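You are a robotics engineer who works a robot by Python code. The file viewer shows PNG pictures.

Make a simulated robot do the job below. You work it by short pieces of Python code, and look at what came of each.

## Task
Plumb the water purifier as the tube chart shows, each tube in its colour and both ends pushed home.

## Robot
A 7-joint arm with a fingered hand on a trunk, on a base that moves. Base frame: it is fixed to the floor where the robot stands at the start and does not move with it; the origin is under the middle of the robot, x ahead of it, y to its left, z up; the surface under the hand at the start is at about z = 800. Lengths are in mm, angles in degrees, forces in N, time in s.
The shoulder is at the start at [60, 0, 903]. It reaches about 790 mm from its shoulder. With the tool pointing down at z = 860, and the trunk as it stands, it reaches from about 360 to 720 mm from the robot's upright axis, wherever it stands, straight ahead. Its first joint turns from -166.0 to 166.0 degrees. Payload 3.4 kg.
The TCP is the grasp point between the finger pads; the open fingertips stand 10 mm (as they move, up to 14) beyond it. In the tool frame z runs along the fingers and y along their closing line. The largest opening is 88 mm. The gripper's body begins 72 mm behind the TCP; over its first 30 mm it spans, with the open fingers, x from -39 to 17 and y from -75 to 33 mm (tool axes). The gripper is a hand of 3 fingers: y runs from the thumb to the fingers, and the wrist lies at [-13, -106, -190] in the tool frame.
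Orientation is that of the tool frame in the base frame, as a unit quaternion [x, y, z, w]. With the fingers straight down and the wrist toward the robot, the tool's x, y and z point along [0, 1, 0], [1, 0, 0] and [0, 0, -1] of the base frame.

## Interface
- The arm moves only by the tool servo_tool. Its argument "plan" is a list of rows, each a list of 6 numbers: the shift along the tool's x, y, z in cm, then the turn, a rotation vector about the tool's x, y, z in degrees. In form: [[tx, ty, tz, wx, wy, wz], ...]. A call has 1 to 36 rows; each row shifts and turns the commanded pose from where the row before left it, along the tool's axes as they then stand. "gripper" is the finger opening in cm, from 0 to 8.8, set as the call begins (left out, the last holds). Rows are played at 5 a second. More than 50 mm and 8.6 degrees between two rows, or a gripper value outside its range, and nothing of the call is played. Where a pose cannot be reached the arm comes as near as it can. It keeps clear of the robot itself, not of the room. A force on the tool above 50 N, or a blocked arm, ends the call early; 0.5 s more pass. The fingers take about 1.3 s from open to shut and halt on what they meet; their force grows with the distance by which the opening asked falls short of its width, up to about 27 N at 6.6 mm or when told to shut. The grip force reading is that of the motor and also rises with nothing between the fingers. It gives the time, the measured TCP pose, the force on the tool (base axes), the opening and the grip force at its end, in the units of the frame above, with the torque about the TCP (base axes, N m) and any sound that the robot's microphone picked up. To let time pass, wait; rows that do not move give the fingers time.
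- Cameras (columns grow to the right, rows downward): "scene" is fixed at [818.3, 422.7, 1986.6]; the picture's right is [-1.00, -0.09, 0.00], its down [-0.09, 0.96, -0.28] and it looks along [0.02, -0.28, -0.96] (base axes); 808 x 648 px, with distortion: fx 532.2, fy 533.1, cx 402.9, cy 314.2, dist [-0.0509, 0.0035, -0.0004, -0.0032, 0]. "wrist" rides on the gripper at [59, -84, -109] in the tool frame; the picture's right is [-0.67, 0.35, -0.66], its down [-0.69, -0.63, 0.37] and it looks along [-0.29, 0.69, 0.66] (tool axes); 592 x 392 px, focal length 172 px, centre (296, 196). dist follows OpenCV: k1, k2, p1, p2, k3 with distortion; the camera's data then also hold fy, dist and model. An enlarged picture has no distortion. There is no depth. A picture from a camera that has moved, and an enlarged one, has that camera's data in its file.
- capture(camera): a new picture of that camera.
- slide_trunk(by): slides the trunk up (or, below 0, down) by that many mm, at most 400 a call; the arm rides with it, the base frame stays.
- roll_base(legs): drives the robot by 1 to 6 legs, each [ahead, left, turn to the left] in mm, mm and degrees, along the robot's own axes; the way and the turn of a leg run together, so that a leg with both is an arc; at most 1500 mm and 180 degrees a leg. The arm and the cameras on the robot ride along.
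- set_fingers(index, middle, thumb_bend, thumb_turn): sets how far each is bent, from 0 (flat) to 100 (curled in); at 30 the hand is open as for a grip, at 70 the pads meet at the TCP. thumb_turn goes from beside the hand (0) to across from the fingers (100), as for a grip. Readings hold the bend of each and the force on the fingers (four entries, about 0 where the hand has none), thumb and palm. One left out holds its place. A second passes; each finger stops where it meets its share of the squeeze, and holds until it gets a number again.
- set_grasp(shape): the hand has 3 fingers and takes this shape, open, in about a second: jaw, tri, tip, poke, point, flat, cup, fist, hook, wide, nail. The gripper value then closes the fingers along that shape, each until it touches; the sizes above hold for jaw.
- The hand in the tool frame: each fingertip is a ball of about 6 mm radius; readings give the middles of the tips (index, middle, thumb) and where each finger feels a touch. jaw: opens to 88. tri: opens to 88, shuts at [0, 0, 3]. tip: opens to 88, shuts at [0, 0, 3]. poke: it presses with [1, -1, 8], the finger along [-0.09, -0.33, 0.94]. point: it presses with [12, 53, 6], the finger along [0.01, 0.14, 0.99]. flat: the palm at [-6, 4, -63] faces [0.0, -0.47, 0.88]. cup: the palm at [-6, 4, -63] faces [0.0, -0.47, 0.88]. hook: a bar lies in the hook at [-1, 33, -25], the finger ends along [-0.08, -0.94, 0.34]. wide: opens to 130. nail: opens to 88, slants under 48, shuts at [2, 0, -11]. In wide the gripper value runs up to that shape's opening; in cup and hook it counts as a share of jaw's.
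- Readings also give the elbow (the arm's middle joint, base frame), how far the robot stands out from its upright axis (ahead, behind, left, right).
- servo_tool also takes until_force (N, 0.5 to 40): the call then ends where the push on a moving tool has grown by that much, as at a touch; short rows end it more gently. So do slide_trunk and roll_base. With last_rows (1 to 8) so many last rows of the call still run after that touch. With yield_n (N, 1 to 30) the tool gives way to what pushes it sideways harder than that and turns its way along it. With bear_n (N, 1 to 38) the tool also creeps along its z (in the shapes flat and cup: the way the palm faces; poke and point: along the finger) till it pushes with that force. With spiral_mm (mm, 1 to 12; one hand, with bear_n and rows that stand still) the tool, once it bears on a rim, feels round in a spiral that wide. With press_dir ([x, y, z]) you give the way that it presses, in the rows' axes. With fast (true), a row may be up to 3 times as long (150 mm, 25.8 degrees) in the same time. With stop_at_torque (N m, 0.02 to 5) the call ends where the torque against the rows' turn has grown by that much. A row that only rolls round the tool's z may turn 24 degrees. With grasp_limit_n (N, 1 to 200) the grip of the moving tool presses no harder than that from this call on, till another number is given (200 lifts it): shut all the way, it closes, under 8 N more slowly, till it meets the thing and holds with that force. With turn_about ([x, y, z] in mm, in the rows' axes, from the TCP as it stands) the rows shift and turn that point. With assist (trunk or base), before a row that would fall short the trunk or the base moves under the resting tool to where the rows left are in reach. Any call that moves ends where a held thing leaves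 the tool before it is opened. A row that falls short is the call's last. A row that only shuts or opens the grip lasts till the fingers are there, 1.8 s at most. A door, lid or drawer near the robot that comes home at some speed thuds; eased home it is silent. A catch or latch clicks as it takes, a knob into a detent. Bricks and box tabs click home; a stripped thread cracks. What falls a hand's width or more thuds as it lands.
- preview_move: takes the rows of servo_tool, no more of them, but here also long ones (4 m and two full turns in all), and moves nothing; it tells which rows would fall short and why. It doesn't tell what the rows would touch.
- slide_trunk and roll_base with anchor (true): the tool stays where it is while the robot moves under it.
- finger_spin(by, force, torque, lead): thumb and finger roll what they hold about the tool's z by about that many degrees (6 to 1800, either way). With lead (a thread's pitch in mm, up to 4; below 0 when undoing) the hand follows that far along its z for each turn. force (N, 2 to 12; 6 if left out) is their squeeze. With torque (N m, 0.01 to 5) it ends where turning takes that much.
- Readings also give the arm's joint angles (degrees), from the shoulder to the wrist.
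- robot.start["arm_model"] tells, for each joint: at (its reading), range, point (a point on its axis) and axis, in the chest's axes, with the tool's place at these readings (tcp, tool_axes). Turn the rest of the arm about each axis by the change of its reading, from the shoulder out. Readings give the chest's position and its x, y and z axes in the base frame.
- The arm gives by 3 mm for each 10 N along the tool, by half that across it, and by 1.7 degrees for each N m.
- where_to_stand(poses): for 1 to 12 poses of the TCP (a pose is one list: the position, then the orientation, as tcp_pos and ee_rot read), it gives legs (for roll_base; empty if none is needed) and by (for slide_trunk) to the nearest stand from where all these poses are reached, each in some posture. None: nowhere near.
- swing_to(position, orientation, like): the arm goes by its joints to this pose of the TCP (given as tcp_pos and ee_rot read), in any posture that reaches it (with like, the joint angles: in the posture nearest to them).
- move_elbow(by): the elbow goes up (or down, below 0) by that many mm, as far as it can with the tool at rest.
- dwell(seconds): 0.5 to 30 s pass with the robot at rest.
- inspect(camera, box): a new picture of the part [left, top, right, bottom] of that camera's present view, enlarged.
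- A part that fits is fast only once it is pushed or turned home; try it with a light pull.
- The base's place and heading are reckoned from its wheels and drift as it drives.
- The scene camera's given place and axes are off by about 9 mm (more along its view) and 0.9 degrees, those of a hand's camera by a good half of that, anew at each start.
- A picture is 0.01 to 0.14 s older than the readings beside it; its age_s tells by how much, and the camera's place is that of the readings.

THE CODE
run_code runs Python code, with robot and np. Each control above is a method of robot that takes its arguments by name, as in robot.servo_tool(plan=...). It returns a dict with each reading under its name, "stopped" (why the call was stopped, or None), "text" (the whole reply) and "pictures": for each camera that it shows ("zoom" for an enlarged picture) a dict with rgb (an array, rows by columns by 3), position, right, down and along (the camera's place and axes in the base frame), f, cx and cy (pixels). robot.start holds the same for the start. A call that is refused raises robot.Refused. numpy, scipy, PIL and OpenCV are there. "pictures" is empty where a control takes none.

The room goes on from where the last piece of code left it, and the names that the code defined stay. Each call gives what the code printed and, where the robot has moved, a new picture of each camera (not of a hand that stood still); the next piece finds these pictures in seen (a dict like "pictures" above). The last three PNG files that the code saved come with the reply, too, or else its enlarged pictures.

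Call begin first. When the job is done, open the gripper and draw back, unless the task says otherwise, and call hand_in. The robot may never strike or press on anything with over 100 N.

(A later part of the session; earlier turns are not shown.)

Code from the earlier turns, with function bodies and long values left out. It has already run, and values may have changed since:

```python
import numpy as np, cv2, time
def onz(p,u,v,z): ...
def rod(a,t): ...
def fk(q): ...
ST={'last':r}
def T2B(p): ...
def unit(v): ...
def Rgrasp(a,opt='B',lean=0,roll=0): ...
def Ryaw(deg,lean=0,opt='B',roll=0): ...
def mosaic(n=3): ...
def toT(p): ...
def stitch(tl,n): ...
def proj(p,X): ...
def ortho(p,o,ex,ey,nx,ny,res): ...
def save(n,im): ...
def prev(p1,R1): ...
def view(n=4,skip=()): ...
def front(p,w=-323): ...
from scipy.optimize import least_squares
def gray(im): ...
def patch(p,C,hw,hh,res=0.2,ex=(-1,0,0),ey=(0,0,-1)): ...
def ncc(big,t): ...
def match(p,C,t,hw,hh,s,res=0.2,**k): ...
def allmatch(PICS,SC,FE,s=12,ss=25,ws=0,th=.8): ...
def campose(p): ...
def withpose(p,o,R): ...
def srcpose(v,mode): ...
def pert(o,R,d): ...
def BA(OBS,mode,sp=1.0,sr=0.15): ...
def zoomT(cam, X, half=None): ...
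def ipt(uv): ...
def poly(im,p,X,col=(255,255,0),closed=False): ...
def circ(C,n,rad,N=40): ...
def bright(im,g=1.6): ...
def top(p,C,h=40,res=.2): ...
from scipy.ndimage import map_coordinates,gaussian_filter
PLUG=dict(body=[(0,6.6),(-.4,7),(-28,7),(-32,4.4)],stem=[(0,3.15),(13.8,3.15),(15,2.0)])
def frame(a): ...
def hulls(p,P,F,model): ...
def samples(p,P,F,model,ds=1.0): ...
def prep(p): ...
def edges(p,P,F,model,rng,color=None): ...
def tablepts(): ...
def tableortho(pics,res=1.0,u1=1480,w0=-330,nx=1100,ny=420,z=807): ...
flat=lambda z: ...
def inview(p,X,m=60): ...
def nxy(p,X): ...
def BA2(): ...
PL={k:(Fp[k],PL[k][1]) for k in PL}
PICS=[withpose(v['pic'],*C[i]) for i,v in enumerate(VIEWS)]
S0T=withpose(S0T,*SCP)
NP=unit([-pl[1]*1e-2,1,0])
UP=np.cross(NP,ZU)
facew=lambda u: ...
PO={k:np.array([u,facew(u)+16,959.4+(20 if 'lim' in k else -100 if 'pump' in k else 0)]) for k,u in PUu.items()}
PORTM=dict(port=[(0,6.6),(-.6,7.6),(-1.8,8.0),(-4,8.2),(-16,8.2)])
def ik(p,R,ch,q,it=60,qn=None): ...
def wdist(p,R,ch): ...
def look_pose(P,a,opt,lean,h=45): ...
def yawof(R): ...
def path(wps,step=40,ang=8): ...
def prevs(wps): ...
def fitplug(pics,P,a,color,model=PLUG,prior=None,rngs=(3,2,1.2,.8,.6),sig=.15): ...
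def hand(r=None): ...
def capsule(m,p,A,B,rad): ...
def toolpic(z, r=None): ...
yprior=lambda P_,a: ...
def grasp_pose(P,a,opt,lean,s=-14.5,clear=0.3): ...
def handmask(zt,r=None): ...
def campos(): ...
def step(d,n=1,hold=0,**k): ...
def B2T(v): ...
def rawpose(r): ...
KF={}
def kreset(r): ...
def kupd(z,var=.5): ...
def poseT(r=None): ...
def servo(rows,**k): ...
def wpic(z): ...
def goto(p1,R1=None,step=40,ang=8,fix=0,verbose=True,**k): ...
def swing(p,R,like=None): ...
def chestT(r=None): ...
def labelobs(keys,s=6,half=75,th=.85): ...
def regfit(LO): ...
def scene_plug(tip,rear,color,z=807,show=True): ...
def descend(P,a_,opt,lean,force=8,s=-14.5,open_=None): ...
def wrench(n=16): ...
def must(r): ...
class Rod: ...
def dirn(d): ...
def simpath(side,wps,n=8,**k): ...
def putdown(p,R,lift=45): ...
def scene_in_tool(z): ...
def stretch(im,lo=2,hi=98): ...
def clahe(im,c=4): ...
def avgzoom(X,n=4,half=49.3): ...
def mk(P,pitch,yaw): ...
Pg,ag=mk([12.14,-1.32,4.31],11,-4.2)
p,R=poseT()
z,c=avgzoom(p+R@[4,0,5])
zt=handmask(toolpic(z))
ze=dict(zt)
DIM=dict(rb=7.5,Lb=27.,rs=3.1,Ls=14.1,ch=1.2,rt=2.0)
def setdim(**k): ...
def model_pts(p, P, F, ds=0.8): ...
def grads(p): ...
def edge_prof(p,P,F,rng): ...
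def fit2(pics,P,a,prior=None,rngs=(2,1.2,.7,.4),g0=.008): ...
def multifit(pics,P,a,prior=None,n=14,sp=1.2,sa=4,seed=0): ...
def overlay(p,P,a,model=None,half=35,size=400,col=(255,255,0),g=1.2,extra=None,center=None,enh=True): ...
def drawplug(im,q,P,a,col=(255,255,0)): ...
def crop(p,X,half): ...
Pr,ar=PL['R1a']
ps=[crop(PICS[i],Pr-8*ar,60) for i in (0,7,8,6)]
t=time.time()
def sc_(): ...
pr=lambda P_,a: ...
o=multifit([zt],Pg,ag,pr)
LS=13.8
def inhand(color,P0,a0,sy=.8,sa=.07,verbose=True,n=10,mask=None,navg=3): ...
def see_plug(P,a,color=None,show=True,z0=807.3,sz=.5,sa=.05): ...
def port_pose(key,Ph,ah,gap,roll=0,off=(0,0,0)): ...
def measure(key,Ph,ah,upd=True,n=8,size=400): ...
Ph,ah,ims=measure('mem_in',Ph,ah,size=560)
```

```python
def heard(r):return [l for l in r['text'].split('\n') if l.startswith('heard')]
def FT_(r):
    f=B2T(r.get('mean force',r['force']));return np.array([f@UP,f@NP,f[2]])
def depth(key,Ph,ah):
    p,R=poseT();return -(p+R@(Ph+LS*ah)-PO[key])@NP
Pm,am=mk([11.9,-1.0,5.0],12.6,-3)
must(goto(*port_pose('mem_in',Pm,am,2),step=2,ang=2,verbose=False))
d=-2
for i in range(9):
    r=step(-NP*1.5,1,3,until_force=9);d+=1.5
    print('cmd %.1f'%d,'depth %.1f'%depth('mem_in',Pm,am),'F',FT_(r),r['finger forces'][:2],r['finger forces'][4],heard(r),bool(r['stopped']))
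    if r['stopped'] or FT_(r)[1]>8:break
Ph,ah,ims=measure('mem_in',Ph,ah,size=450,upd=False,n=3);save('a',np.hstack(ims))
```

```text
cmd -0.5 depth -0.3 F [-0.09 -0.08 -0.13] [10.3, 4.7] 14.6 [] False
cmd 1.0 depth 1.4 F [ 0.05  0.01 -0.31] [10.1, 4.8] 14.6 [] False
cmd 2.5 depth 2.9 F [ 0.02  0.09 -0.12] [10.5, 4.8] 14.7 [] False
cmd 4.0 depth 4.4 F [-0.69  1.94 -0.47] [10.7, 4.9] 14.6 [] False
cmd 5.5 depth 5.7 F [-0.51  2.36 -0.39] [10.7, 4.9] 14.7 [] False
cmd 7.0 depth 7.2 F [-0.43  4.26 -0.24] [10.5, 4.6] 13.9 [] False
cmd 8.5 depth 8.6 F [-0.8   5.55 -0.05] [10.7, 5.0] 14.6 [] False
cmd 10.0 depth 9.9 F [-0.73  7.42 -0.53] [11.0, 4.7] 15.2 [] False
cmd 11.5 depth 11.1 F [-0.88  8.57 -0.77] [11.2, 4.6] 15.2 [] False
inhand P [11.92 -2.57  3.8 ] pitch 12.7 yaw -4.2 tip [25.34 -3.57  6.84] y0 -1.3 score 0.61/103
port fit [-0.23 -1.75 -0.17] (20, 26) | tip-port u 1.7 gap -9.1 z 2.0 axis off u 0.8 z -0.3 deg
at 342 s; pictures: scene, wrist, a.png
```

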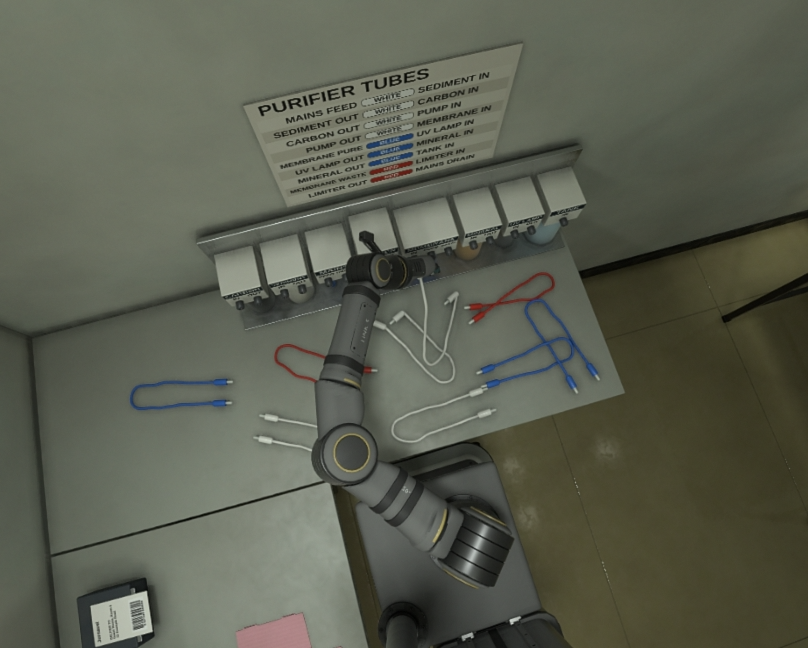

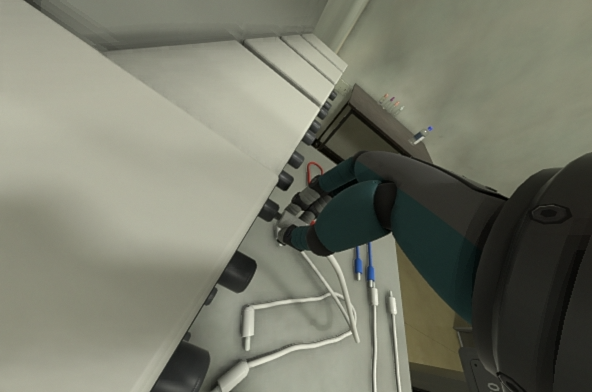

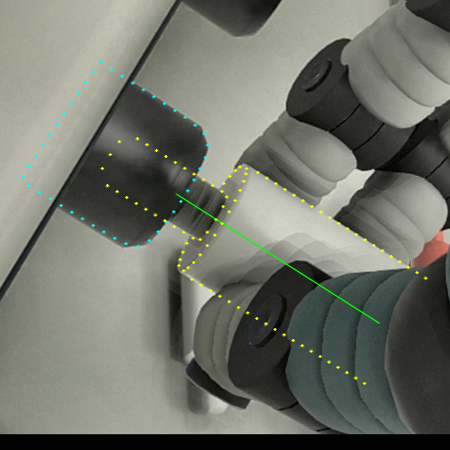

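```python
r=servo([[0]*6]*2,gripper=0,grasp_limit_n=20)
for i in range(9):
    r=step(-NP*1.0,1,3,until_force=9);d+=1.0
    print('cmd %.1f'%d,'depth %.1f'%depth('mem_in',Pm,am),'F',FT_(r),r['finger forces'][:2],r['finger forces'][4],heard(r),bool(r['stopped']))
    if r['stopped'] or FT_(r)[1]>17:break
hand()
Ph,ah,ims=measure('mem_in',Ph,ah,size=450,upd=False,n=3);save('a',np.hstack(ims))
```

```text
cmd 12.5 depth 11.9 F [ 0.41  8.76 -0.96] [14.8, 5.7] 20.9 [] False
cmd 13.5 depth 12.9 F [-0.19 10.23 -0.99] [15.0, 6.0] 20.3 [] False
cmd 14.5 depth 13.8 F [-0.26 13.64 -1.22] [15.3, 5.8] 20.2 [] False
cmd 15.5 depth 14.8 F [-0.48  9.93 -0.79] [15.4, 5.2] 20.0 ['heard: snap'] False
cmd 16.5 depth 15.8 F [-0.02  9.84 -0.84] [15.3, 5.2] 20.0 [] False
cmd 17.5 depth 16.5 F [ 0.1  10.88 -1.11] [15.1, 5.3] 20.3 [] False
cmd 18.5 depth 17.3 F [ 1.13 12.8  -1.38] [14.8, 5.6] 20.8 [] False
cmd 19.5 depth 18.0 F [-0.01 16.22 -2.82] [14.7, 6.2] 20.7 [] False
cmd 20.5 depth 18.6 F [ 0.2  16.62 -3.01] [15.1, 5.3] 20.6 [] False
w 6.6 ff 19.9 [15.1, 5.3, 0.0, 0.0, 20.6, 0.0] tips [[5.7, 8.7, 4.2], [-9.3, 11.2, 2.2], [0.7, -11.0, 2.9]] touch [[5.7, 7.6, 3.7], [-9.8, 7.5, 2.3], [-0.3, -8.5, 2.6]] F [ 1.33 16.53 -3.5 ] stop None []
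inhand P [ 9.72 -1.6   6.4 ] pitch 23.5 yaw -3.8 tip [22.34 -2.51 11.91] y0 -0.7 score 0.33/82
port fit [0. 0. 0.] (0, 0) | tip-port u 0.9 gap -16.4 z -4.0 axis off u 0.6 z -11.2 deg
at 357 s; pictures: scene, wrist, a.png
```

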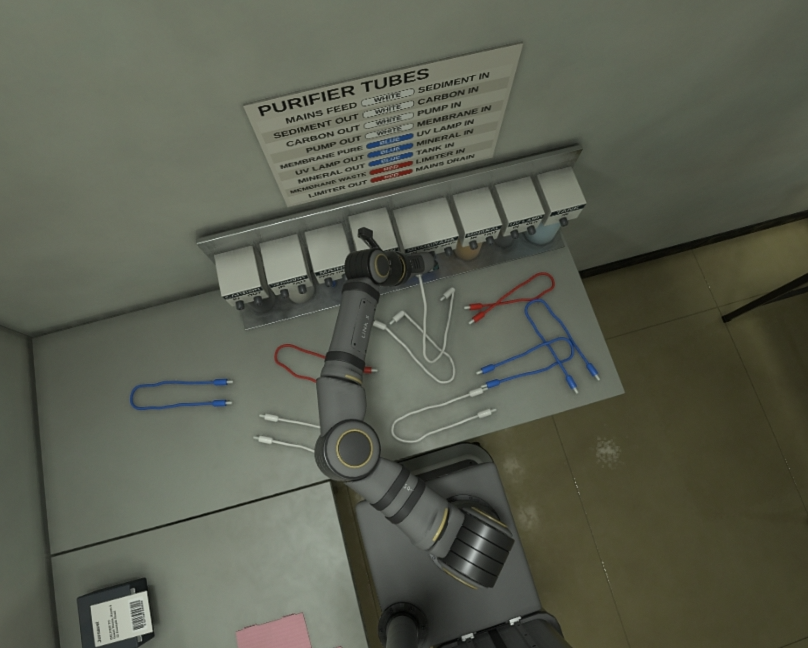

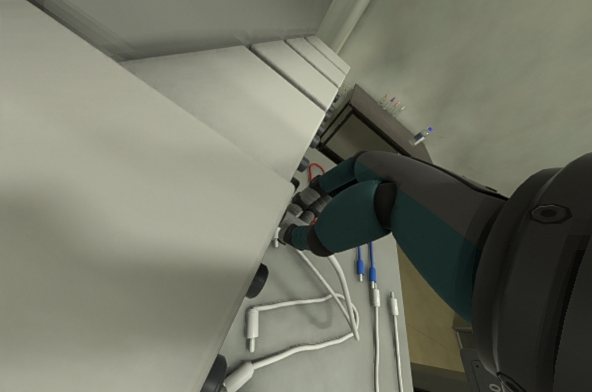

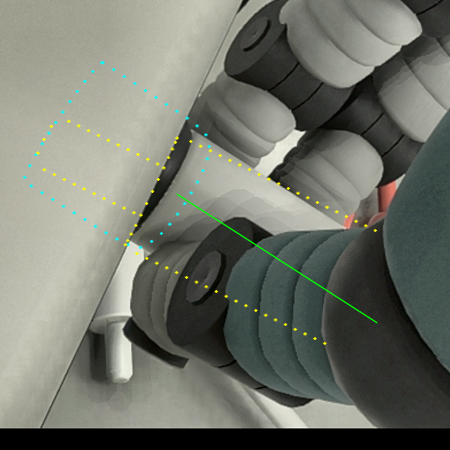

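```python
def tug(maxn=10,want=4):
    for i in range(maxn):
        r=step(NP*1.0,1,3);f=FT_(r);print('  back',i+1,f,heard(r),end=';')
        if f[1]<-want:break
    print()
    ok=f[1]<-want
    for i in range(5):
        r=step(-NP*.8,1,3)
        if FT_(r)[1]>0:break
    return ok
print('held fast:',tug())
r=servo([[0]*6]*2,gripper=2.2);hand()
p,R=poseT();goto(p+NP*12+[0,0,30],R,step=10,verbose=False);goto(p+NP*90+[0,0,60],R,step=20)
goto([930,-120,1020],Ryaw(-50,10))
zs=zoomT('scene',[780,-240,900],68);zw=zoomT('wrist',PO['mem_in']+NP*10)
save('a',np.hstack([bright(cv2.resize(zs['rgb'],(489,392)),1.3),bright(zw['rgb'],1.3)]))
```

```text
back 1 [ 1.47 14.99 -1.8 ] [];  back 2 [ 1.17 12.66 -0.98] [];  back 3 [ 0.51  9.97 -2.68] [];  back 4 [ 0.45  8.04 -1.44] [];  back 5 [-0.87  5.65 -1.09] [];  back 6 [-0.38  4.27 -0.49] [];  back 7 [ 0.43  1.67 -0.31] [];  back 8 [ 2.62 -0.12 -1.26] [];  back 9 [ 1.16  1.79 -2.3 ] [];  back 10 [ 1.86 -2.86 -1.65] [];
held fast: False
w 22.3 ff 0.1 [0.0, 0.1, 0.0, 0.0, 0.1, 0.1] tips [[5.2, 17.2, 3.9], [-8.9, 17.8, 2.8], [0.3, -17.8, 1.7]] touch None F [-0.11  0.26 -0.2 ] stop None []
goto [ 780.91 -197.45 1022.2 ] err [-0.58  1.01  0.73] 0.0 deg stop None F [ 0.34 -0.78 -0.7 ] q [113.6, -59.7, 90.2, 102.4, 29.6, 57.6, 75.0] elb [1038.  125. 1224.]
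goto [ 930.72 -123.97 1020.4 ] err [ 0.72 -3.97  0.4 ] 0.3 deg stop None F [0.59 0.42 0.7 ] q [69.0, -47.1, 78.2, 127.0, 26.3, 39.4, 52.6] elb [1032.  281. 1271.]
at 377 s; pictures: scene, wrist, a.png
```

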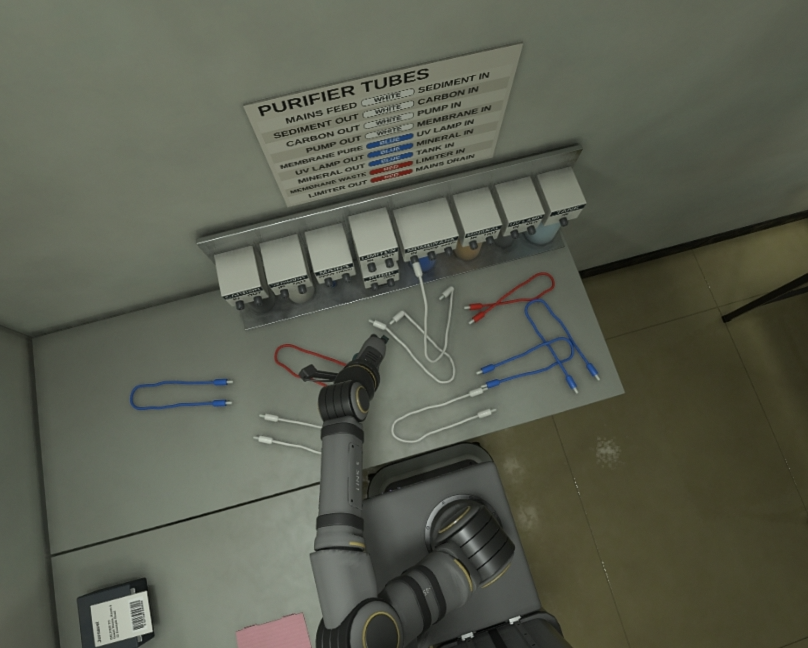

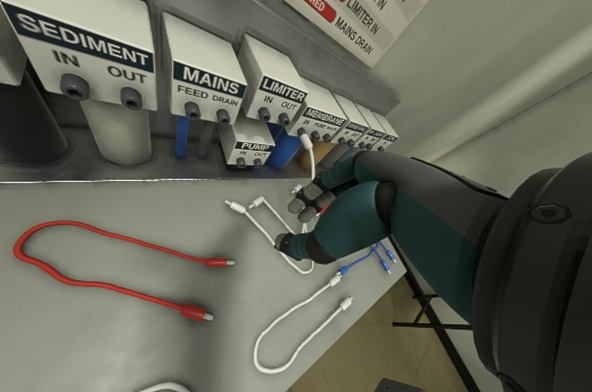

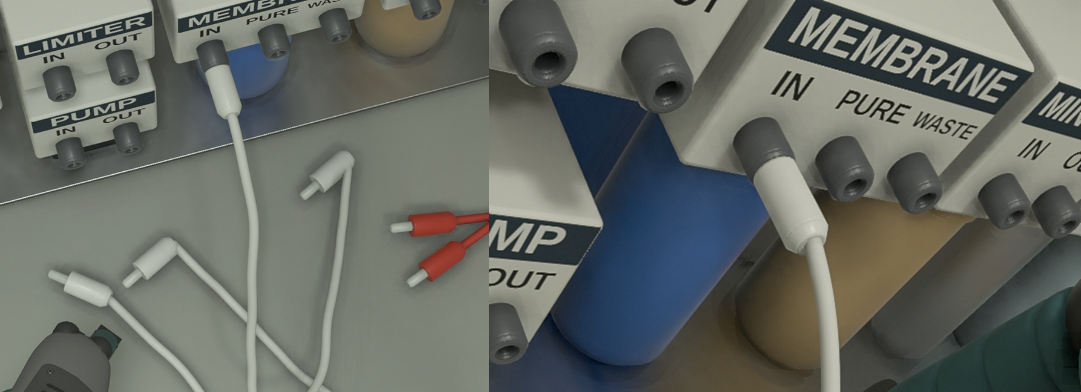

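```python
def scene_plug(tip,rear,z=807.3,show=True,half=60,sz=.3,sa=.03):
    T_=onz(S0T,*tip,z);Q=onz(S0T,*rear,z);a=unit(T_-Q);P=(T_+Q)/2+a*8.5
    zs=zoomT('scene',P-8*a);zc_=crop(zs,P-8*a,60)
    P1,a1,sc,tot,_=multifit([zc_],P,a,lambda P_,a_:[(P_[2]-z)/sz,a_[2]/sa],n=24,sp=2.5,sa=6)
    print('scene plug',P1,'yaw %.0f score %.2f'%(np.degrees(np.arctan2(a1[1],a1[0])),sc))
    if show:save('sp',overlay(zs,P1,a1,half=half,size=300)[0])
    return P1,a1,zs
def seated(key,z=None):
    z=z or zoomT('scene',PO[key]+NP*10);X=PO[key];zc_=crop(z,X+NP*10,45)
    Pp,_,q=fitplug([zc_],X,NP,'dark',model=PORTM,prior=lambda P_,a:np.r_[(a-NP)*500,(P_[2]-X[2])*20],rngs=(2,1,.6))
    return overlay(z,Pp,-NP,half=30,size=220,center=Pp+NP*10,col=(255,255,0))[0]
# rough spheres for hand, camera and wrist in the tool frame
HS=[((5,17,-8),8),((-9,17,-8),8),((7,27,-28),9),((-11,27,-28),9),((9,26,-50),10),((-13,26,-50),10),((0,-20,-8),8),((-2,-30,-25),10),((-6,-38,-48),16),
    ((3,12,-78),15),((-22,12,-78),15),((3,-20,-88),15),((-24,-20,-88),15),((-11,-52,-88),27),((-13,-64,-134),42),((-13,-85,-162),42),((-13,-106,-190),55),((62,-91,-116),20),((42,-82,-128),10)]
BLK=[(1099,1177,945,1018),(1005,1083,945,1018),(910,988,945,1018),(815,893,965,1038),(815,893,845,918),(684,800,945,1018),(590,668,945,1018),(495,573,945,1018),(394,484,945,1018)]
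DONE={'mem_in'}
def clearance(p,R,skip=None):
    out=[]
    for i,(c,rad) in enumerate(HS):
        X=p+R@np.array(c,float);wf=X[1]-facew(X[0]);ds=[(X[2]-800,'table'),(wf+85,'wall')]
        for u0,u1,z0,z1 in BLK:ds.append((np.linalg.norm([max(u0-X[0],0,X[0]-u1),max(wf,0),max(z0-X[2],0,X[2]-z1)]),'block%d'%u0))
        if 390<X[0]<1190 and X[2]<950:ds.append((wf+15,'cans'))
        for k,Q in PO.items():
            if k==skip:continue
            L=16+(36 if k in DONE else 0);ds.append((np.hypot(max(np.hypot(X[0]-Q[0],X[2]-Q[2])-8,0),max(wf-L,0)),k))
        d,n=min(ds);out.append((round(float(d-rad),1),n,i))
    return sorted(out)[:3]
print('mem_in as done',clearance(*port_pose('mem_in',Pm,am,-16),'mem_in'))
for lean in (25,30,35):
    Px,ax=mk([-2+14.5*np.cos(np.radians(lean)),0,4+14.5*np.sin(np.radians(lean))],lean,0)
    for k in('pump_out','pump_in'):print(lean,k,clearance(*port_pose(k,Px,ax,-16),k))
P,a_,zs=scene_plug((440,300),(452,288))
print(clearance(*grasp_pose(P,a_,'B',33)),clearance(*look_pose(P,a_,'B',33)))
save('a',seated('mem_in'))
```

```text
mem_in as done [(9.6, 'pure', 0), (13.8, 'lim_out', 7), (18.2, 'block684', 2)]
25 pump_out [(1.0, 'block910', 17), (12.5, 'pump_in', 6), (19.0, 'block815', 0)]
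25 pump_in [(1.0, 'block910', 17), (12.5, 'pump_out', 0), (20.0, 'pump_out', 1)]
30 pump_out [(12.8, 'drain', 17), (13.1, 'pump_in', 6), (20.2, 'block815', 0)]
30 pump_in [(12.8, 'feed', 17), (13.2, 'pump_out', 0), (20.3, 'pump_out', 1)]
35 pump_out [(13.7, 'pump_in', 6), (19.6, 'drain', 17), (21.5, 'block815', 0)]
35 pump_in [(13.9, 'pump_out', 0), (19.6, 'feed', 17), (20.7, 'pump_out', 1)]
scene plug [ 718.87 -262.61  807.22] yaw 25 score 0.62
[(9.1, 'table', 1), (10.7, 'cans', 10), (12.9, 'cans', 5)] [(1.1, 'cans', 10), (3.4, 'cans', 5), (5.4, 'block590', 9)]
at 377 s; pictures: sp.png, a.png
```

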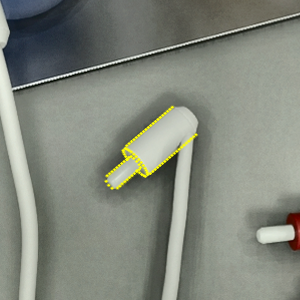

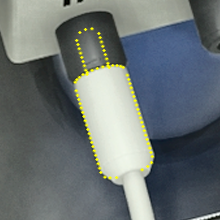

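```python
def goik(p,R,seed):
    q,e=ik(np.array(p,float),R,chestT(),seed);print('ik',q.round(),e);return swing(p,R,q)
lp=(np.array([690,-245,865.]),Ryaw(15,15));print(clearance(*lp))
goto([850,-90,1060],Ryaw(-10,10),verbose=False)
goik([660,-150,1000],Ryaw(15,15),[20,25,-10,105,60,50,-80])
print(prevs([lp,grasp_pose(P,a_,'B',30),([730,-220,860],Ryaw(10,30)),([830,-230,865],Ryaw(-90,30)),([835,-290,865],Ryaw(-90,30))]))
must(goto(lp[0]+[0,20,30],lp[1],verbose=False));must(goto(*lp,step=10,fix=1))
zw,c=avgzoom(P-8*a_,2,55);zs=zoomT('scene',P)
def stereo(zs_,P,a,n=20,sp=2,sa=10):
    o=multifit([crop(z,P-8*a,60) for z in zs_],P,a,None,n=n,sp=sp,sa=sa);P1,a1=o[:2]
    print('stereo',P1,'yaw %.1f pitch %.1f score %.2f'%(np.degrees(np.arctan2(a1[1],a1[0])),np.degrees(np.arcsin(a1[2])),o[2]));return P1,a1
P1,a1=stereo([zw],P,a_)
save('a',np.hstack([overlay(zw,P1,a1,size=450)[0],overlay(zs,P1,a1,size=450)[0]]))
```

```text
[(21.7, 'min_in', 10), (31.4, 'waste', 9), (37.3, 'waste', 4)]
ik [ 28.  23. -16. 100.  54.  60. -82.] 0
swing [ 659.85 -149.34  999.94] None [29.5, 23.0, -14.5, 100.5, 53.4, 59.6, -81.5] elb [ 771.  134. 1320.]
every row is in reach
goto [ 690.01 -245.22  865.22] err [ 0.01 -0.22  0.22] 0.2 deg stop None F [ 0.13  0.06 -0.3 ] q [26.5, 49.8, -6.5, 83.9, 62.5, 45.8, -85.3] elb [ 741.   50. 1232.]
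stereo [ 719.76 -262.27  808.85] yaw 25.4 pitch -1.0 score 0.74
at 385 s; pictures: scene, wrist, a.png
```

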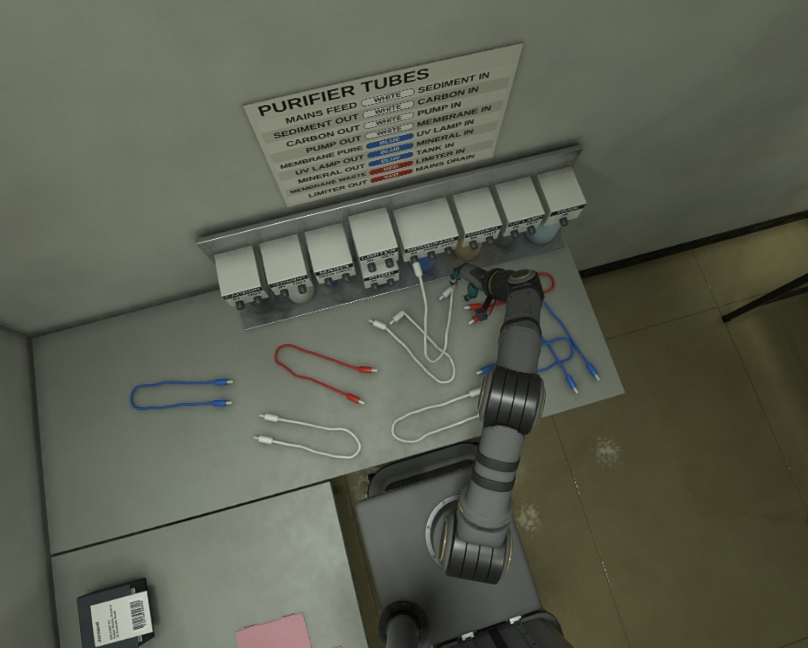

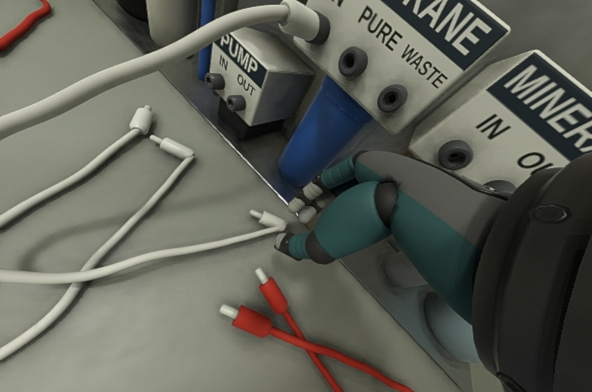

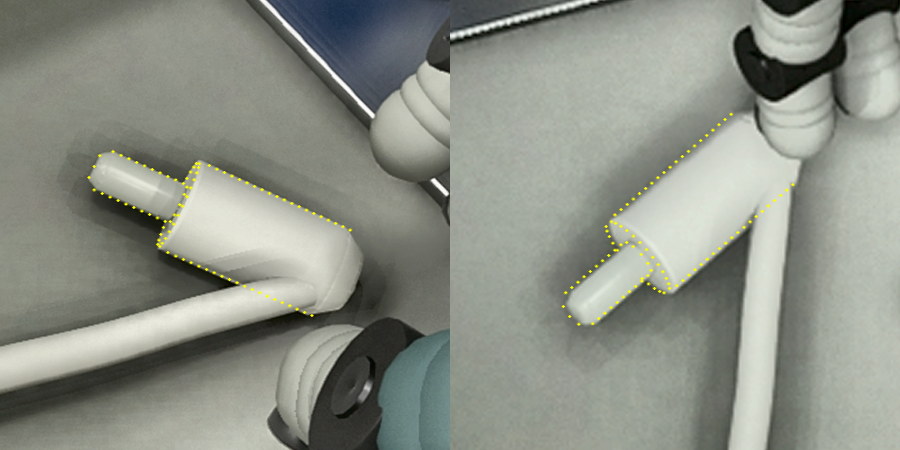

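```python
def tip_to(X,R,i=2,**k):
    t=np.array(ST['last']['fingertips'][i]);return goto(np.array(X,float)-R@t,R,**k)
P=np.array([719.3,-262.5,807.3]);a_=dirn(25);l_=dirn(115);R=Ryaw(10,5)
X0=P+a_*1+l_*16.5;X1=X0+dirn(-80)*15
print(clearance(X1-R@[0,-17.5,2]+[0,0,2],R),X1+R@[-9,35,1])
must(tip_to(X0+[0,0,30],R,verbose=False));must(tip_to(X0+[0,0,3],R,step=4,until_force=3))
must(tip_to(X1+[0,0,3],R,step=2,until_force=3));must(tip_to(X1+l_*2+[0,0,35],R,step=8,verbose=False))
must(goto([685,-250,865.],Ryaw(5,15),verbose=False,fix=1))
hinge=P-a_*31;a2=dirn(0)
P,a_,z=see_plug(hinge+a2*31,a2)
```

```text
[(10.5, 'table', 1), (11.3, 'table', 6), (11.7, 'table', 0)] [ 713.17 -297.91  805.52]
goto [ 716.75 -263.7   812.74] err [0.87 1.03 0.77] 0.4 deg stop stopped in row 7: the force on the tool changed by as much as was asked; the commanded pose now lies on the row's line, as far along as the tool got F [0.65 0.29 1.2 ] q [22.0, 51.9, -1.8, 90.5, 74.3, 24.5, -97.2] elb [ 761.   35. 1225.]
goto [ 718.11 -279.88  813.26] err [-0.38 -0.38  1.29] 0.3 deg stop None F [-0.41  0.05  0.2 ] q [20.1, 54.5, -3.6, 85.2, 71.4, 26.3, -91.8] elb [ 766.   29. 1215.]
plug [ 717.37 -274.56  807.38] yaw 12.6 pitch -6.2 score 0.32/134 moved [-4.84  1.04  0.08]
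at 393 s; pictures: scene, wrist, look.png
```

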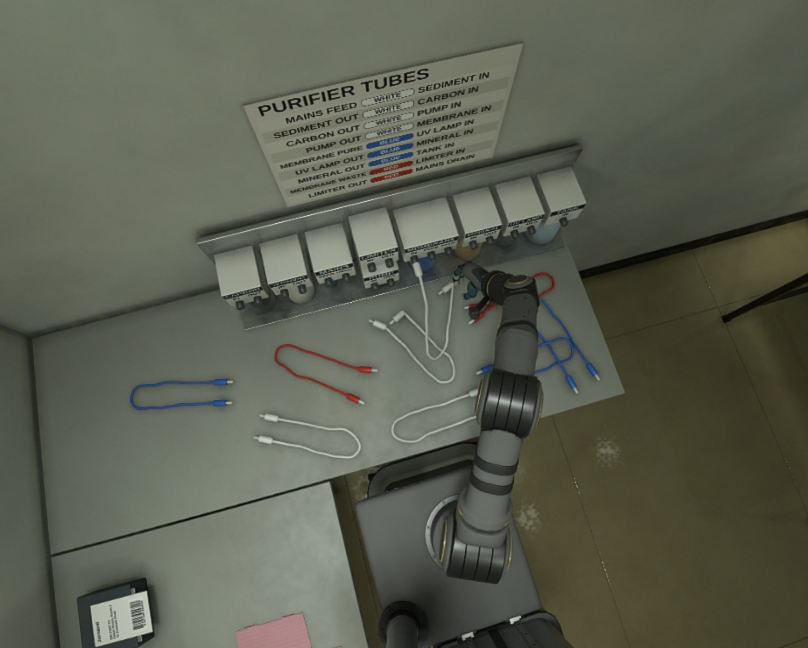

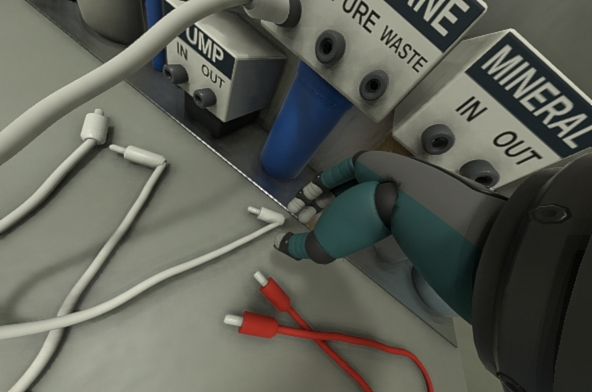

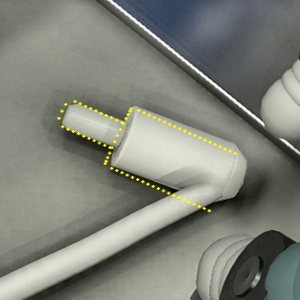

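```python
def coarse(p,P,a,rad=12,dy=25,z=807.3,res=.33,top_n=4):
    P=np.array([P[0],P[1],z]);y0=np.degrees(np.arctan2(a[1],a[0]));H=rad+45
    im=patch(p,P,H,H,res,ex=(1,0,0),ey=(0,1,0));g=gaussian_filter(np.log(im.astype('f4')+12),(1,1,0));gy,gx=np.gradient(g,axis=(0,1))
    Jxx,Jxy,Jyy=(gx*gx).mean(2),(gx*gy).mean(2),(gy*gy).mean(2);valid=cv2.erode((im.sum(2)>0).astype('u1'),np.ones((7,7)));maps=[]
    for k in range(12):
        n=dirn(15*k);gn=Jxx*n[0]**2+2*Jxy*n[0]*n[1]+Jyy*n[1]**2;v=np.sqrt(np.maximum(gn-2*(Jxx+Jyy-gn),0))*valid
        maps.append(cv2.GaussianBlur(cv2.dilate(v/(v+.015),np.ones((2,2))),(0,0),.8))
    m=int(rad/res);c=im.shape[0]/2-.5;out=[];o=p['position']
    for y in np.arange(y0-dy,y0+dy+.1,2.5):
        F=frame(dirn(y));X,T,W=model_pts(p,P,F,1.2)
        def pl_(Q):d=Q-o;return (o+d*((z-o[2])/d[:,2:3])-P)[:,:2]
        q=pl_(P+X@F.T);t=pl_(P+(X+.1*T)@F.T)-q;k=np.round((np.degrees(np.arctan2(t[:,1],t[:,0]))+90)/15).astype(int)%12
        acc=np.zeros((2*m+1,2*m+1))
        for (x,yy),kk,w in zip(np.round(q/res+c).astype(int),k,W):
            s=maps[kk][max(yy-m,0):yy+m+1,max(x-m,0):x+m+1]
            if s.shape==acc.shape:acc+=w*s
        j,i=np.unravel_index(acc.argmax(),acc.shape);out.append((acc[j,i]/W.sum(),P+[(i-m)*res,(j-m)*res,0],dirn(y)))
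    out.sort(key=lambda o:-o[0]);return out[:top_n]
def locate(z,P,a,rad,dy,sz,sa,z0=807.3):
    pr=lambda P_,a_:[(P_[2]-z0)/sz,a_[2]/sa];zc_=crop(z,P-8*a,50+rad)
    fs=[fit2([zc_],P1,a1,pr,rngs=(1.2,.7,.4)) for s,P1,a1 in coarse(zc_,P,a,rad,dy,z0)];b=max(fs,key=lambda f:f[2])
    return multifit([zc_],b[0],b[1],pr,n=5,sp=.7,sa=3)[:4]
def see_plug(P,a,show=True,rad=8,dy=12,sz=.7,sa=.06,z0=807.3):
    z,c=avgzoom(P-8*a,2,55);P1,a1,sc,tot=locate(z,P,a,rad,dy,sz,sa,z0)
    print('plug',P1,'yaw %.1f pitch %.1f'%(np.degrees(np.arctan2(a1[1],a1[0])),np.degrees(a1[2])),'score %.2f/%d'%(sc,tot),'moved',P1-P)
    if show:save('look',overlay(z,P1,a1,size=300)[0])
    ST['score']=sc;return P1,a1,z
def scene_plug(tip,rear,z=807.3,show=True,half=60,rad=14,dy=30):
    T_=onz(S0T,*tip,z);Q=onz(S0T,*rear,z);a=unit(T_-Q);P=(T_+Q)/2+a*8.5
    zs=zoomT('scene',P-8*a);P1,a1,sc,tot=locate(zs,P,a,rad,dy,.3,.03,z)
    print('scene plug',P1,'yaw %.0f score %.2f'%(np.degrees(np.arctan2(a1[1],a1[0])),sc))
    if show:save('sp',overlay(zs,P1,a1,half=half,size=300)[0])
    return P1,a1,zs
P,a_,z=see_plug(P,dirn(12))
print(clearance(*grasp_pose(P,a_,'B',29)))
```

```text
plug [ 716.68 -275.27  807.53] yaw 20.5 pitch -0.7 score 0.77/154 moved [-0.69 -0.72  0.16]
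[(4.0, 'cans', 5), (4.2, 'cans', 10), (8.6, 'cans', 3)]
at 393 s; pictures: look.png
```

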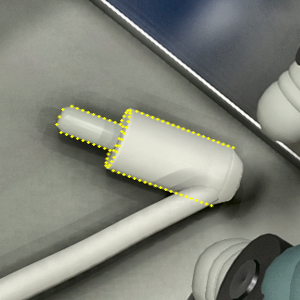

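```python
gp=grasp_pose(P,a_,'B',28);R=gp[1]
must(goto(gp[0]+a_*9+[0,12,30],R,gripper=2.1,verbose=False,step=15));must(goto(gp[0]+a_*9+[0,0,16],R,verbose=False,step=8))
r=goto(gp[0]+a_*9+[0,0,1.2],R,step=2,until_force=3);print(r['finger forces'],r.get('touch'))
r=goto(gp[0]-a_*1+[0,0,1.0],R,step=2,until_force=3);print(r['finger forces'],r.get('touch'))
zw,c=avgzoom(P-4*a_,2);zw['mask']=handmask(toolpic(dict(zw)))['mask']
P1,a1,sc,tot=locate(zw,P,a_,7,15,.7,.06);p,R=poseT();print(P1,np.degrees(np.arctan2(a1[1],a1[0])),sc,'tool',R.T@(P1-p))
print([((p+R@t)-P1)@frame(a1) for t in r['fingertips']])
save('a',overlay(zw,P1,a1,size=450)[0])
```

```text
goto [ 711.91 -277.25  815.56] err [ 0.05 -0.17 -0.26] 0.2 deg stop None F [-0.01 -0.85  0.4 ] q [27.6, 72.9, -5.3, 54.1, 59.4, 61.8, -73.8] elb [ 720.   19. 1134.]
[0.0, 0.0, 0.0, 0.0, 0.0, 0.1] None
goto [ 703.02 -281.08  815.75] err [ 0.53 -0.5  -0.  ] 0.2 deg stop None F [0.21 1.1  0.1 ] q [28.1, 75.1, -5.7, 49.9, 58.8, 63.4, -72.2] elb [ 720.   16. 1126.]
[0.1, 0.0, 0.0, 0.0, 0.0, 0.0] None
[ 710.17 -276.82  808.27] 21.39640816805753 0.5105839648136372 tool [ 3.63 -1.54 10.1 ]
[array([ -2.37, -17.42,   5.95]), array([-14.54, -16.94,   0.54]), array([-6.6 , 16.34,  5.97])]
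at 399 s; pictures: scene, wrist, a.png
```

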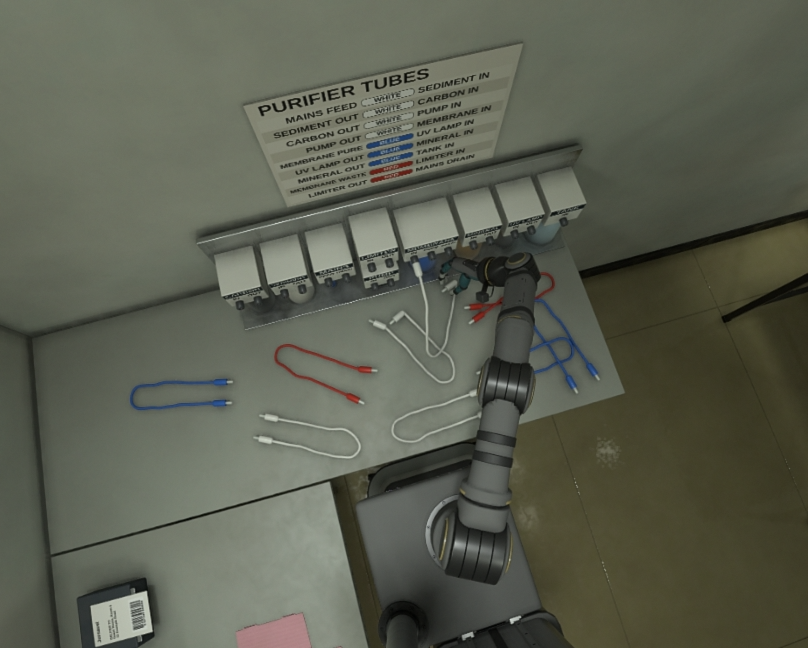

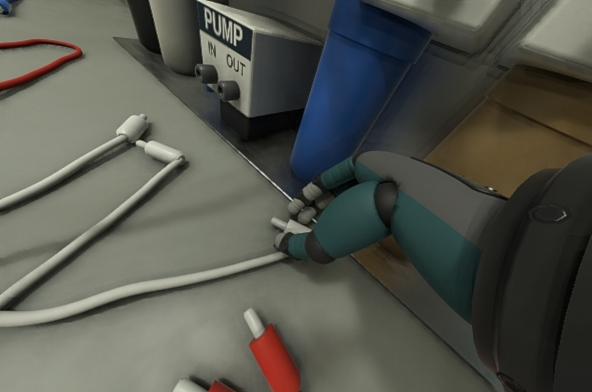

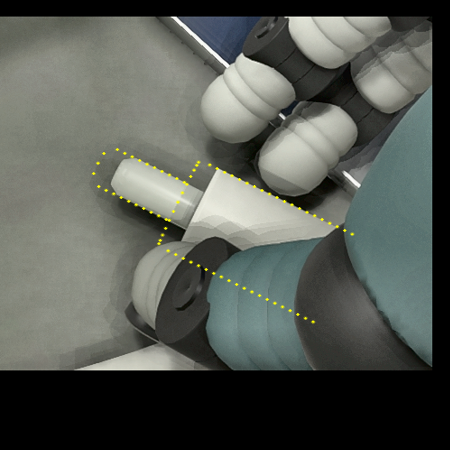

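```python
p,R=poseT();th=p+R@ST['last']['fingertips'][2]
R1=Ryaw(21,6);th1=th.copy();th1[2]=809.0
must(tip_to(th1+[0,0,1],R1,ang=4,verbose=False));r=tip_to(th1-[0,0,2.5],R1,step=1,until_force=2.5);print(r['finger forces'])
r=servo([[0]*6]*3,gripper=0,grasp_limit_n=8);hand()
p,R=poseT();Ph,ah,zt=inhand(None,np.array([4.,0,5]),unit([1,0,.1]));im=overlay(zt,Ph,ah,half=28,size=300)[0]
must(goto(p+[0,0,6],R,step=3,verbose=False))
R2=Ryaw(-30,6);p2=np.array([712,-268,0])-R2@Ph;p2[2]=p[2]
must(goto(p2+[0,0,6],R2,step=4,ang=5,verbose=False));hand()
goto(p2,R2,step=1.5,until_force=2.5,verbose=False);servo([[0]*6]*2,gripper=2.2)
goto(p2+[0,0,30],R2,verbose=False,step=10)
P=np.array([712,-268,807.3]);a_=dirn(-30)
must(goto(*look_pose(P,a_,'B',28,h=40),fix=1));print(clearance(*poseT()))
P,a_,z=see_plug(P,a_,rad=16,dy=25);save('a',im)
```

```text
goto [ 703.98 -281.06  810.99] err [ 0.03 -0.24  2.83] 0.3 deg stop stopped in row 5: the force on the tool changed by as much as was asked; the commanded pose now lies on the row's line, as far along as the tool got F [1.06 0.24 1.3 ] q [22.1, 59.3, -5.4, 76.0, 63.9, 38.1, -92.9] elb [ 751.   22. 1195.]
[0.0, 2.2, 0.0, 0.0, 0.0, 0.1]
w 6.5 ff 7.1 [3.2, 2.4, 0.0, 0.0, 5.2, 0.1] tips [[4.6, 2.9, 3.5], [-8.6, 9.3, 3.4], [0.3, -11.4, 1.8]] touch [[5.0, -1.4, 3.5], [-10.7, 5.5, 4.7], [0.2, -7.3, 2.7]] F [-0.6   0.66  1.8 ] stop None []
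inhand P [ 1.76 -1.85  9.05] pitch -2.0 yaw 4.7 tip [15.5  -0.73  8.57] y0 -3.1 score 0.41/51
w 0.1 ff 4.8 [0.1, 2.9, 0.0, 0.1, 0.0, 0.1] tips [[4.9, -2.3, 2.1], [-9.7, 2.4, 2.8], [-1.2, -6.5, 1.9]] touch [None, [-11.5, -0.7, 5.2], None] F [ 0.1  -1.97  3.1 ] stop None []
goto [ 680.33 -250.1   855.02] err [-0.37 -0.17  0.28] 0.4 deg stop None F [-0.16  0.7  -0.6 ] q [39.1, 44.2, 10.8, 102.9, 105.9, 17.7, -94.5] elb [ 719.   81. 1256.]
[(46.9, 'min_in', 9), (49.6, 'min_in', 4), (49.7, 'table', 1)]
plug [ 696.53 -271.01  808.25] yaw -16.3 pitch -0.9 score 0.78/134 moved [-15.47  -3.01   0.95]
at 414 s; pictures: scene, wrist, look.png, a.png
```

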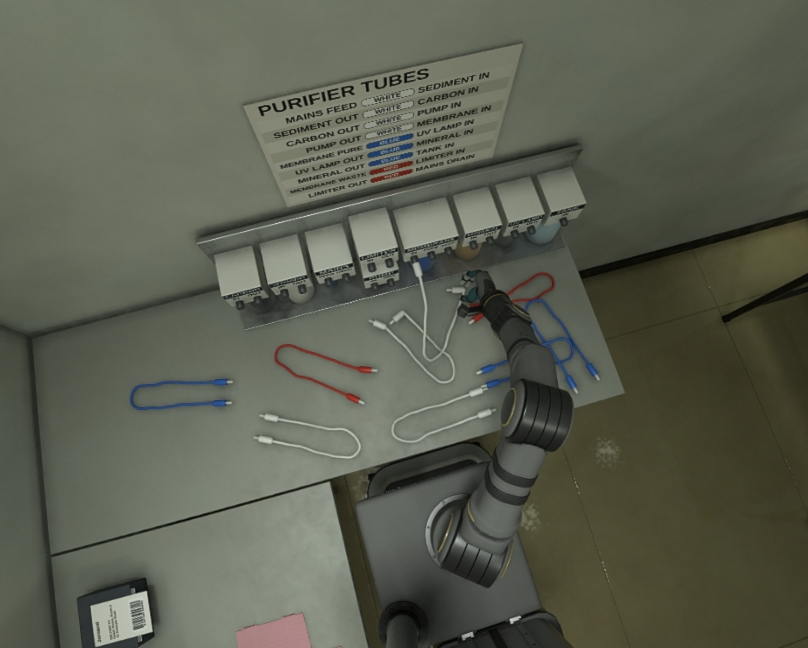

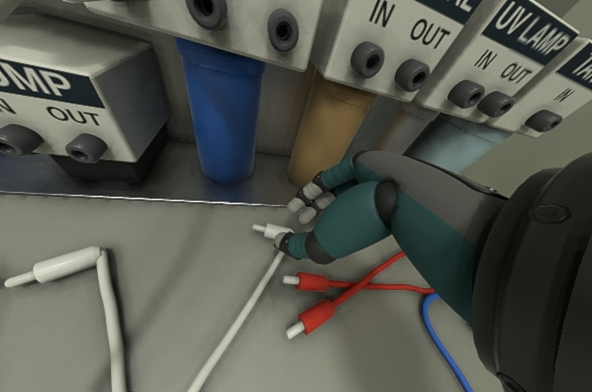

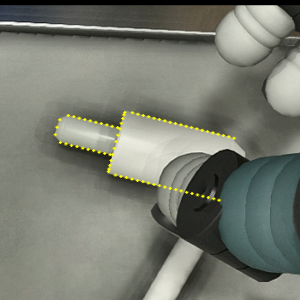

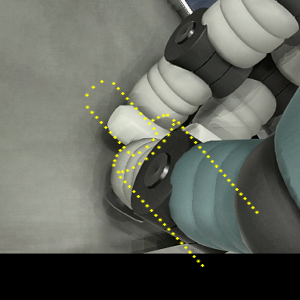

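```python
def descend(P,a_,opt,lean,force=15,s=-14.5,open_=2.3,press=0.5):
    gp=grasp_pose(P,a_,opt,lean,s)
    must(goto(gp[0]+[0,0,22],gp[1],verbose=False,gripper=open_));must(goto(gp[0]+[0,0,5],gp[1],verbose=False,step=6))
    for i in range(3):
        r=goto(gp[0]+[0,0,-3],gp[1],step=1.0,until_force=2.2,verbose=False);dz=poseT()[0][2]-gp[0][2]
        if dz<1.2 or max(r['finger forces'])>1.2:break
    print('down at',poseT()[0]-gp[0],r['finger forces'],r.get('touch'))
    r=servo([[0]*6]*3,gripper=0,grasp_limit_n=force);hand()
def lift_check(P,a_,h=14):
    p0,R0=poseT();Ph,ah=R0.T@(P-p0),R0.T@a_
    must(goto(p0+[0,0,h],R0,step=5,verbose=False))
    Ph,ah,zt=inhand(None,Ph,ah,n=16);save('ih',overlay(zt,Ph,ah,half=24,size=300)[0]);return Ph,ah
P[2]=807.3;descend(P,a_,'B',28)
Ph,ah=lift_check(P,unit([a_[0],a_[1],0]));hand()
```

```text
down at [-0.23  0.4   0.31] [0.0, 1.1, 0.0, 0.0, 0.0, 0.0] [None, [-12.2, 15.2, 9.7], None]
w 7.2 ff 4.5 [3.6, 2.2, 0.0, 0.0, 5.0, 0.0] tips [[5.1, 5.5, 3.2], [-9.0, 9.4, 3.0], [0.7, -11.9, 2.1]] touch [[3.7, 3.9, 6.1], [-8.9, 5.5, 4.4], [-1.9, -7.7, 5.4]] F [-1.16 -0.52  4.6 ] stop None []
goto [ 682.55 -265.7   825.94] err [ 0.15  0.6  -4.13] 0.1 deg stop stopped in row 3: the held thing left the tool; the commanded pose is now the measured one F [ 0.94  0.49 -0.7 ] q [38.1, 54.1, 8.8, 89.7, 79.7, 26.3, -79.9] elb [ 707.   63. 1216.]
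Traceback (most recent call last):
  File "code63", line 14, in <module>
    Ph,ah=lift_check(P,unit([a_[0],a_[1],0]));hand()
          ~~~~~~~~~~^^^^^^^^^^^^^^^^^^^^^^^^^
  File "code63", line 11, in lift_check
    must(goto(p0+[0,0,h],R0,step=5,verbose=False))
    ~~~~^^^^^^^^^^^^^^^^^^^^^^^^^^^^^^^^^^^^^^^^^^
  File "code40", line 8, in must
    if r['stopped'] and 'as was asked' not in r['stopped']:raise RuntimeError(r['stopped'])
                                                           ^^^^^^^^^^^^^^^^^^^^^^^^^^^^^^^^
RuntimeError: stopped in row 3: the held thing left the tool; the commanded pose is now the measured one
at 421 s; pictures: scene, wrist
```

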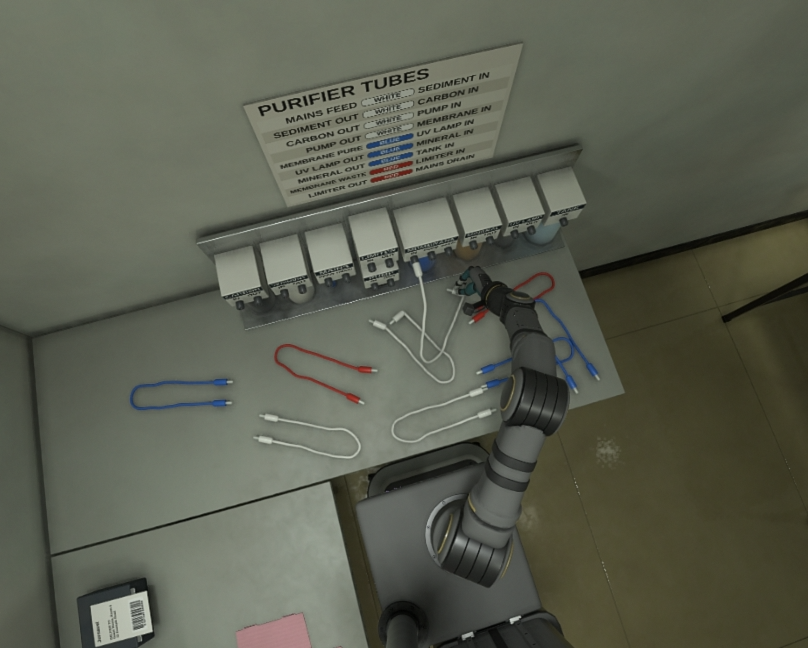

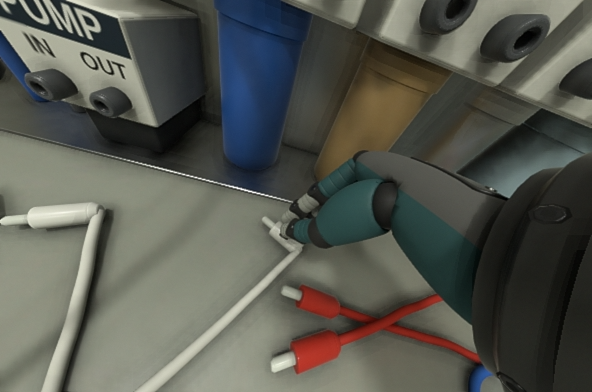

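```python
servo([[0]*6],gripper=2.3);p,R=poseT();goto(p+[0,25,50],R,verbose=False)
ims=[]
for sh in ('tip','nail','tri'):
    r=robot.set_grasp(shape=sh);ST['last']=r;print(sh,r['fingertips'],r['bend'])
    for g in (2.6,1.3):
        r=servo([[0]*6]*3,gripper=g);print('  ',g,r['gripper_width'],r['fingertips'],r['bend'])
    p,R=poseT();z=zoomT('wrist',p+R@[0,0,-8],75);ims.append(bright(z['rgb'][:,60:520],1.4))
save('a',np.hstack(ims))
```

```text
tip [[0.8, 47.1, 2.2], [-7.7, -2.3, -35.7], [0.1, -49.0, 2.6]] [32.0, 90.0, 33.0, 98.0]
   2.6 25.0 [[-0.2, 17.9, 3.2], [-7.6, -2.9, -40.1], [-0.3, -20.1, 2.6]] [58.0, 93.0, 59.0, 100.0]
   1.3 13.5 [[0.9, 13.2, 2.9], [-7.1, -3.2, -40.2], [0.4, -13.5, 1.7]] [63.0, 93.0, 64.0, 100.0]
nail [[-0.3, 46.5, 2.8], [-7.7, -2.5, -40.6], [0.0, -48.6, 1.8]] [32.0, 93.0, 35.0, 98.0]
   2.6 27.1 [[1.2, 19.3, -10.2], [-7.9, -2.5, -39.2], [1.3, -19.8, -11.9]] [70.0, 93.0, 50.0, 100.0]
   1.3 12.8 [[2.4, 11.8, -10.6], [-8.1, -2.2, -39.7], [1.8, -13.9, -11.5]] [73.0, 93.0, 50.0, 100.0]
tri [[6.3, 47.6, 2.7], [-7.8, 45.9, 3.3], [1.2, -48.1, 2.2]] [31.0, 34.0, 34.0, 97.0]
   2.6 25.9 [[7.7, 18.7, 2.5], [-6.7, 19.4, 2.9], [-0.2, -19.7, 2.7]] [58.0, 58.0, 59.0, 100.0]
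   1.3 12.2 [[7.2, 12.2, 3.2], [-6.9, 11.4, 2.8], [0.7, -10.3, 2.2]] [65.0, 65.0, 65.0, 100.0]
at 438 s; pictures: scene, wrist, a.png
```

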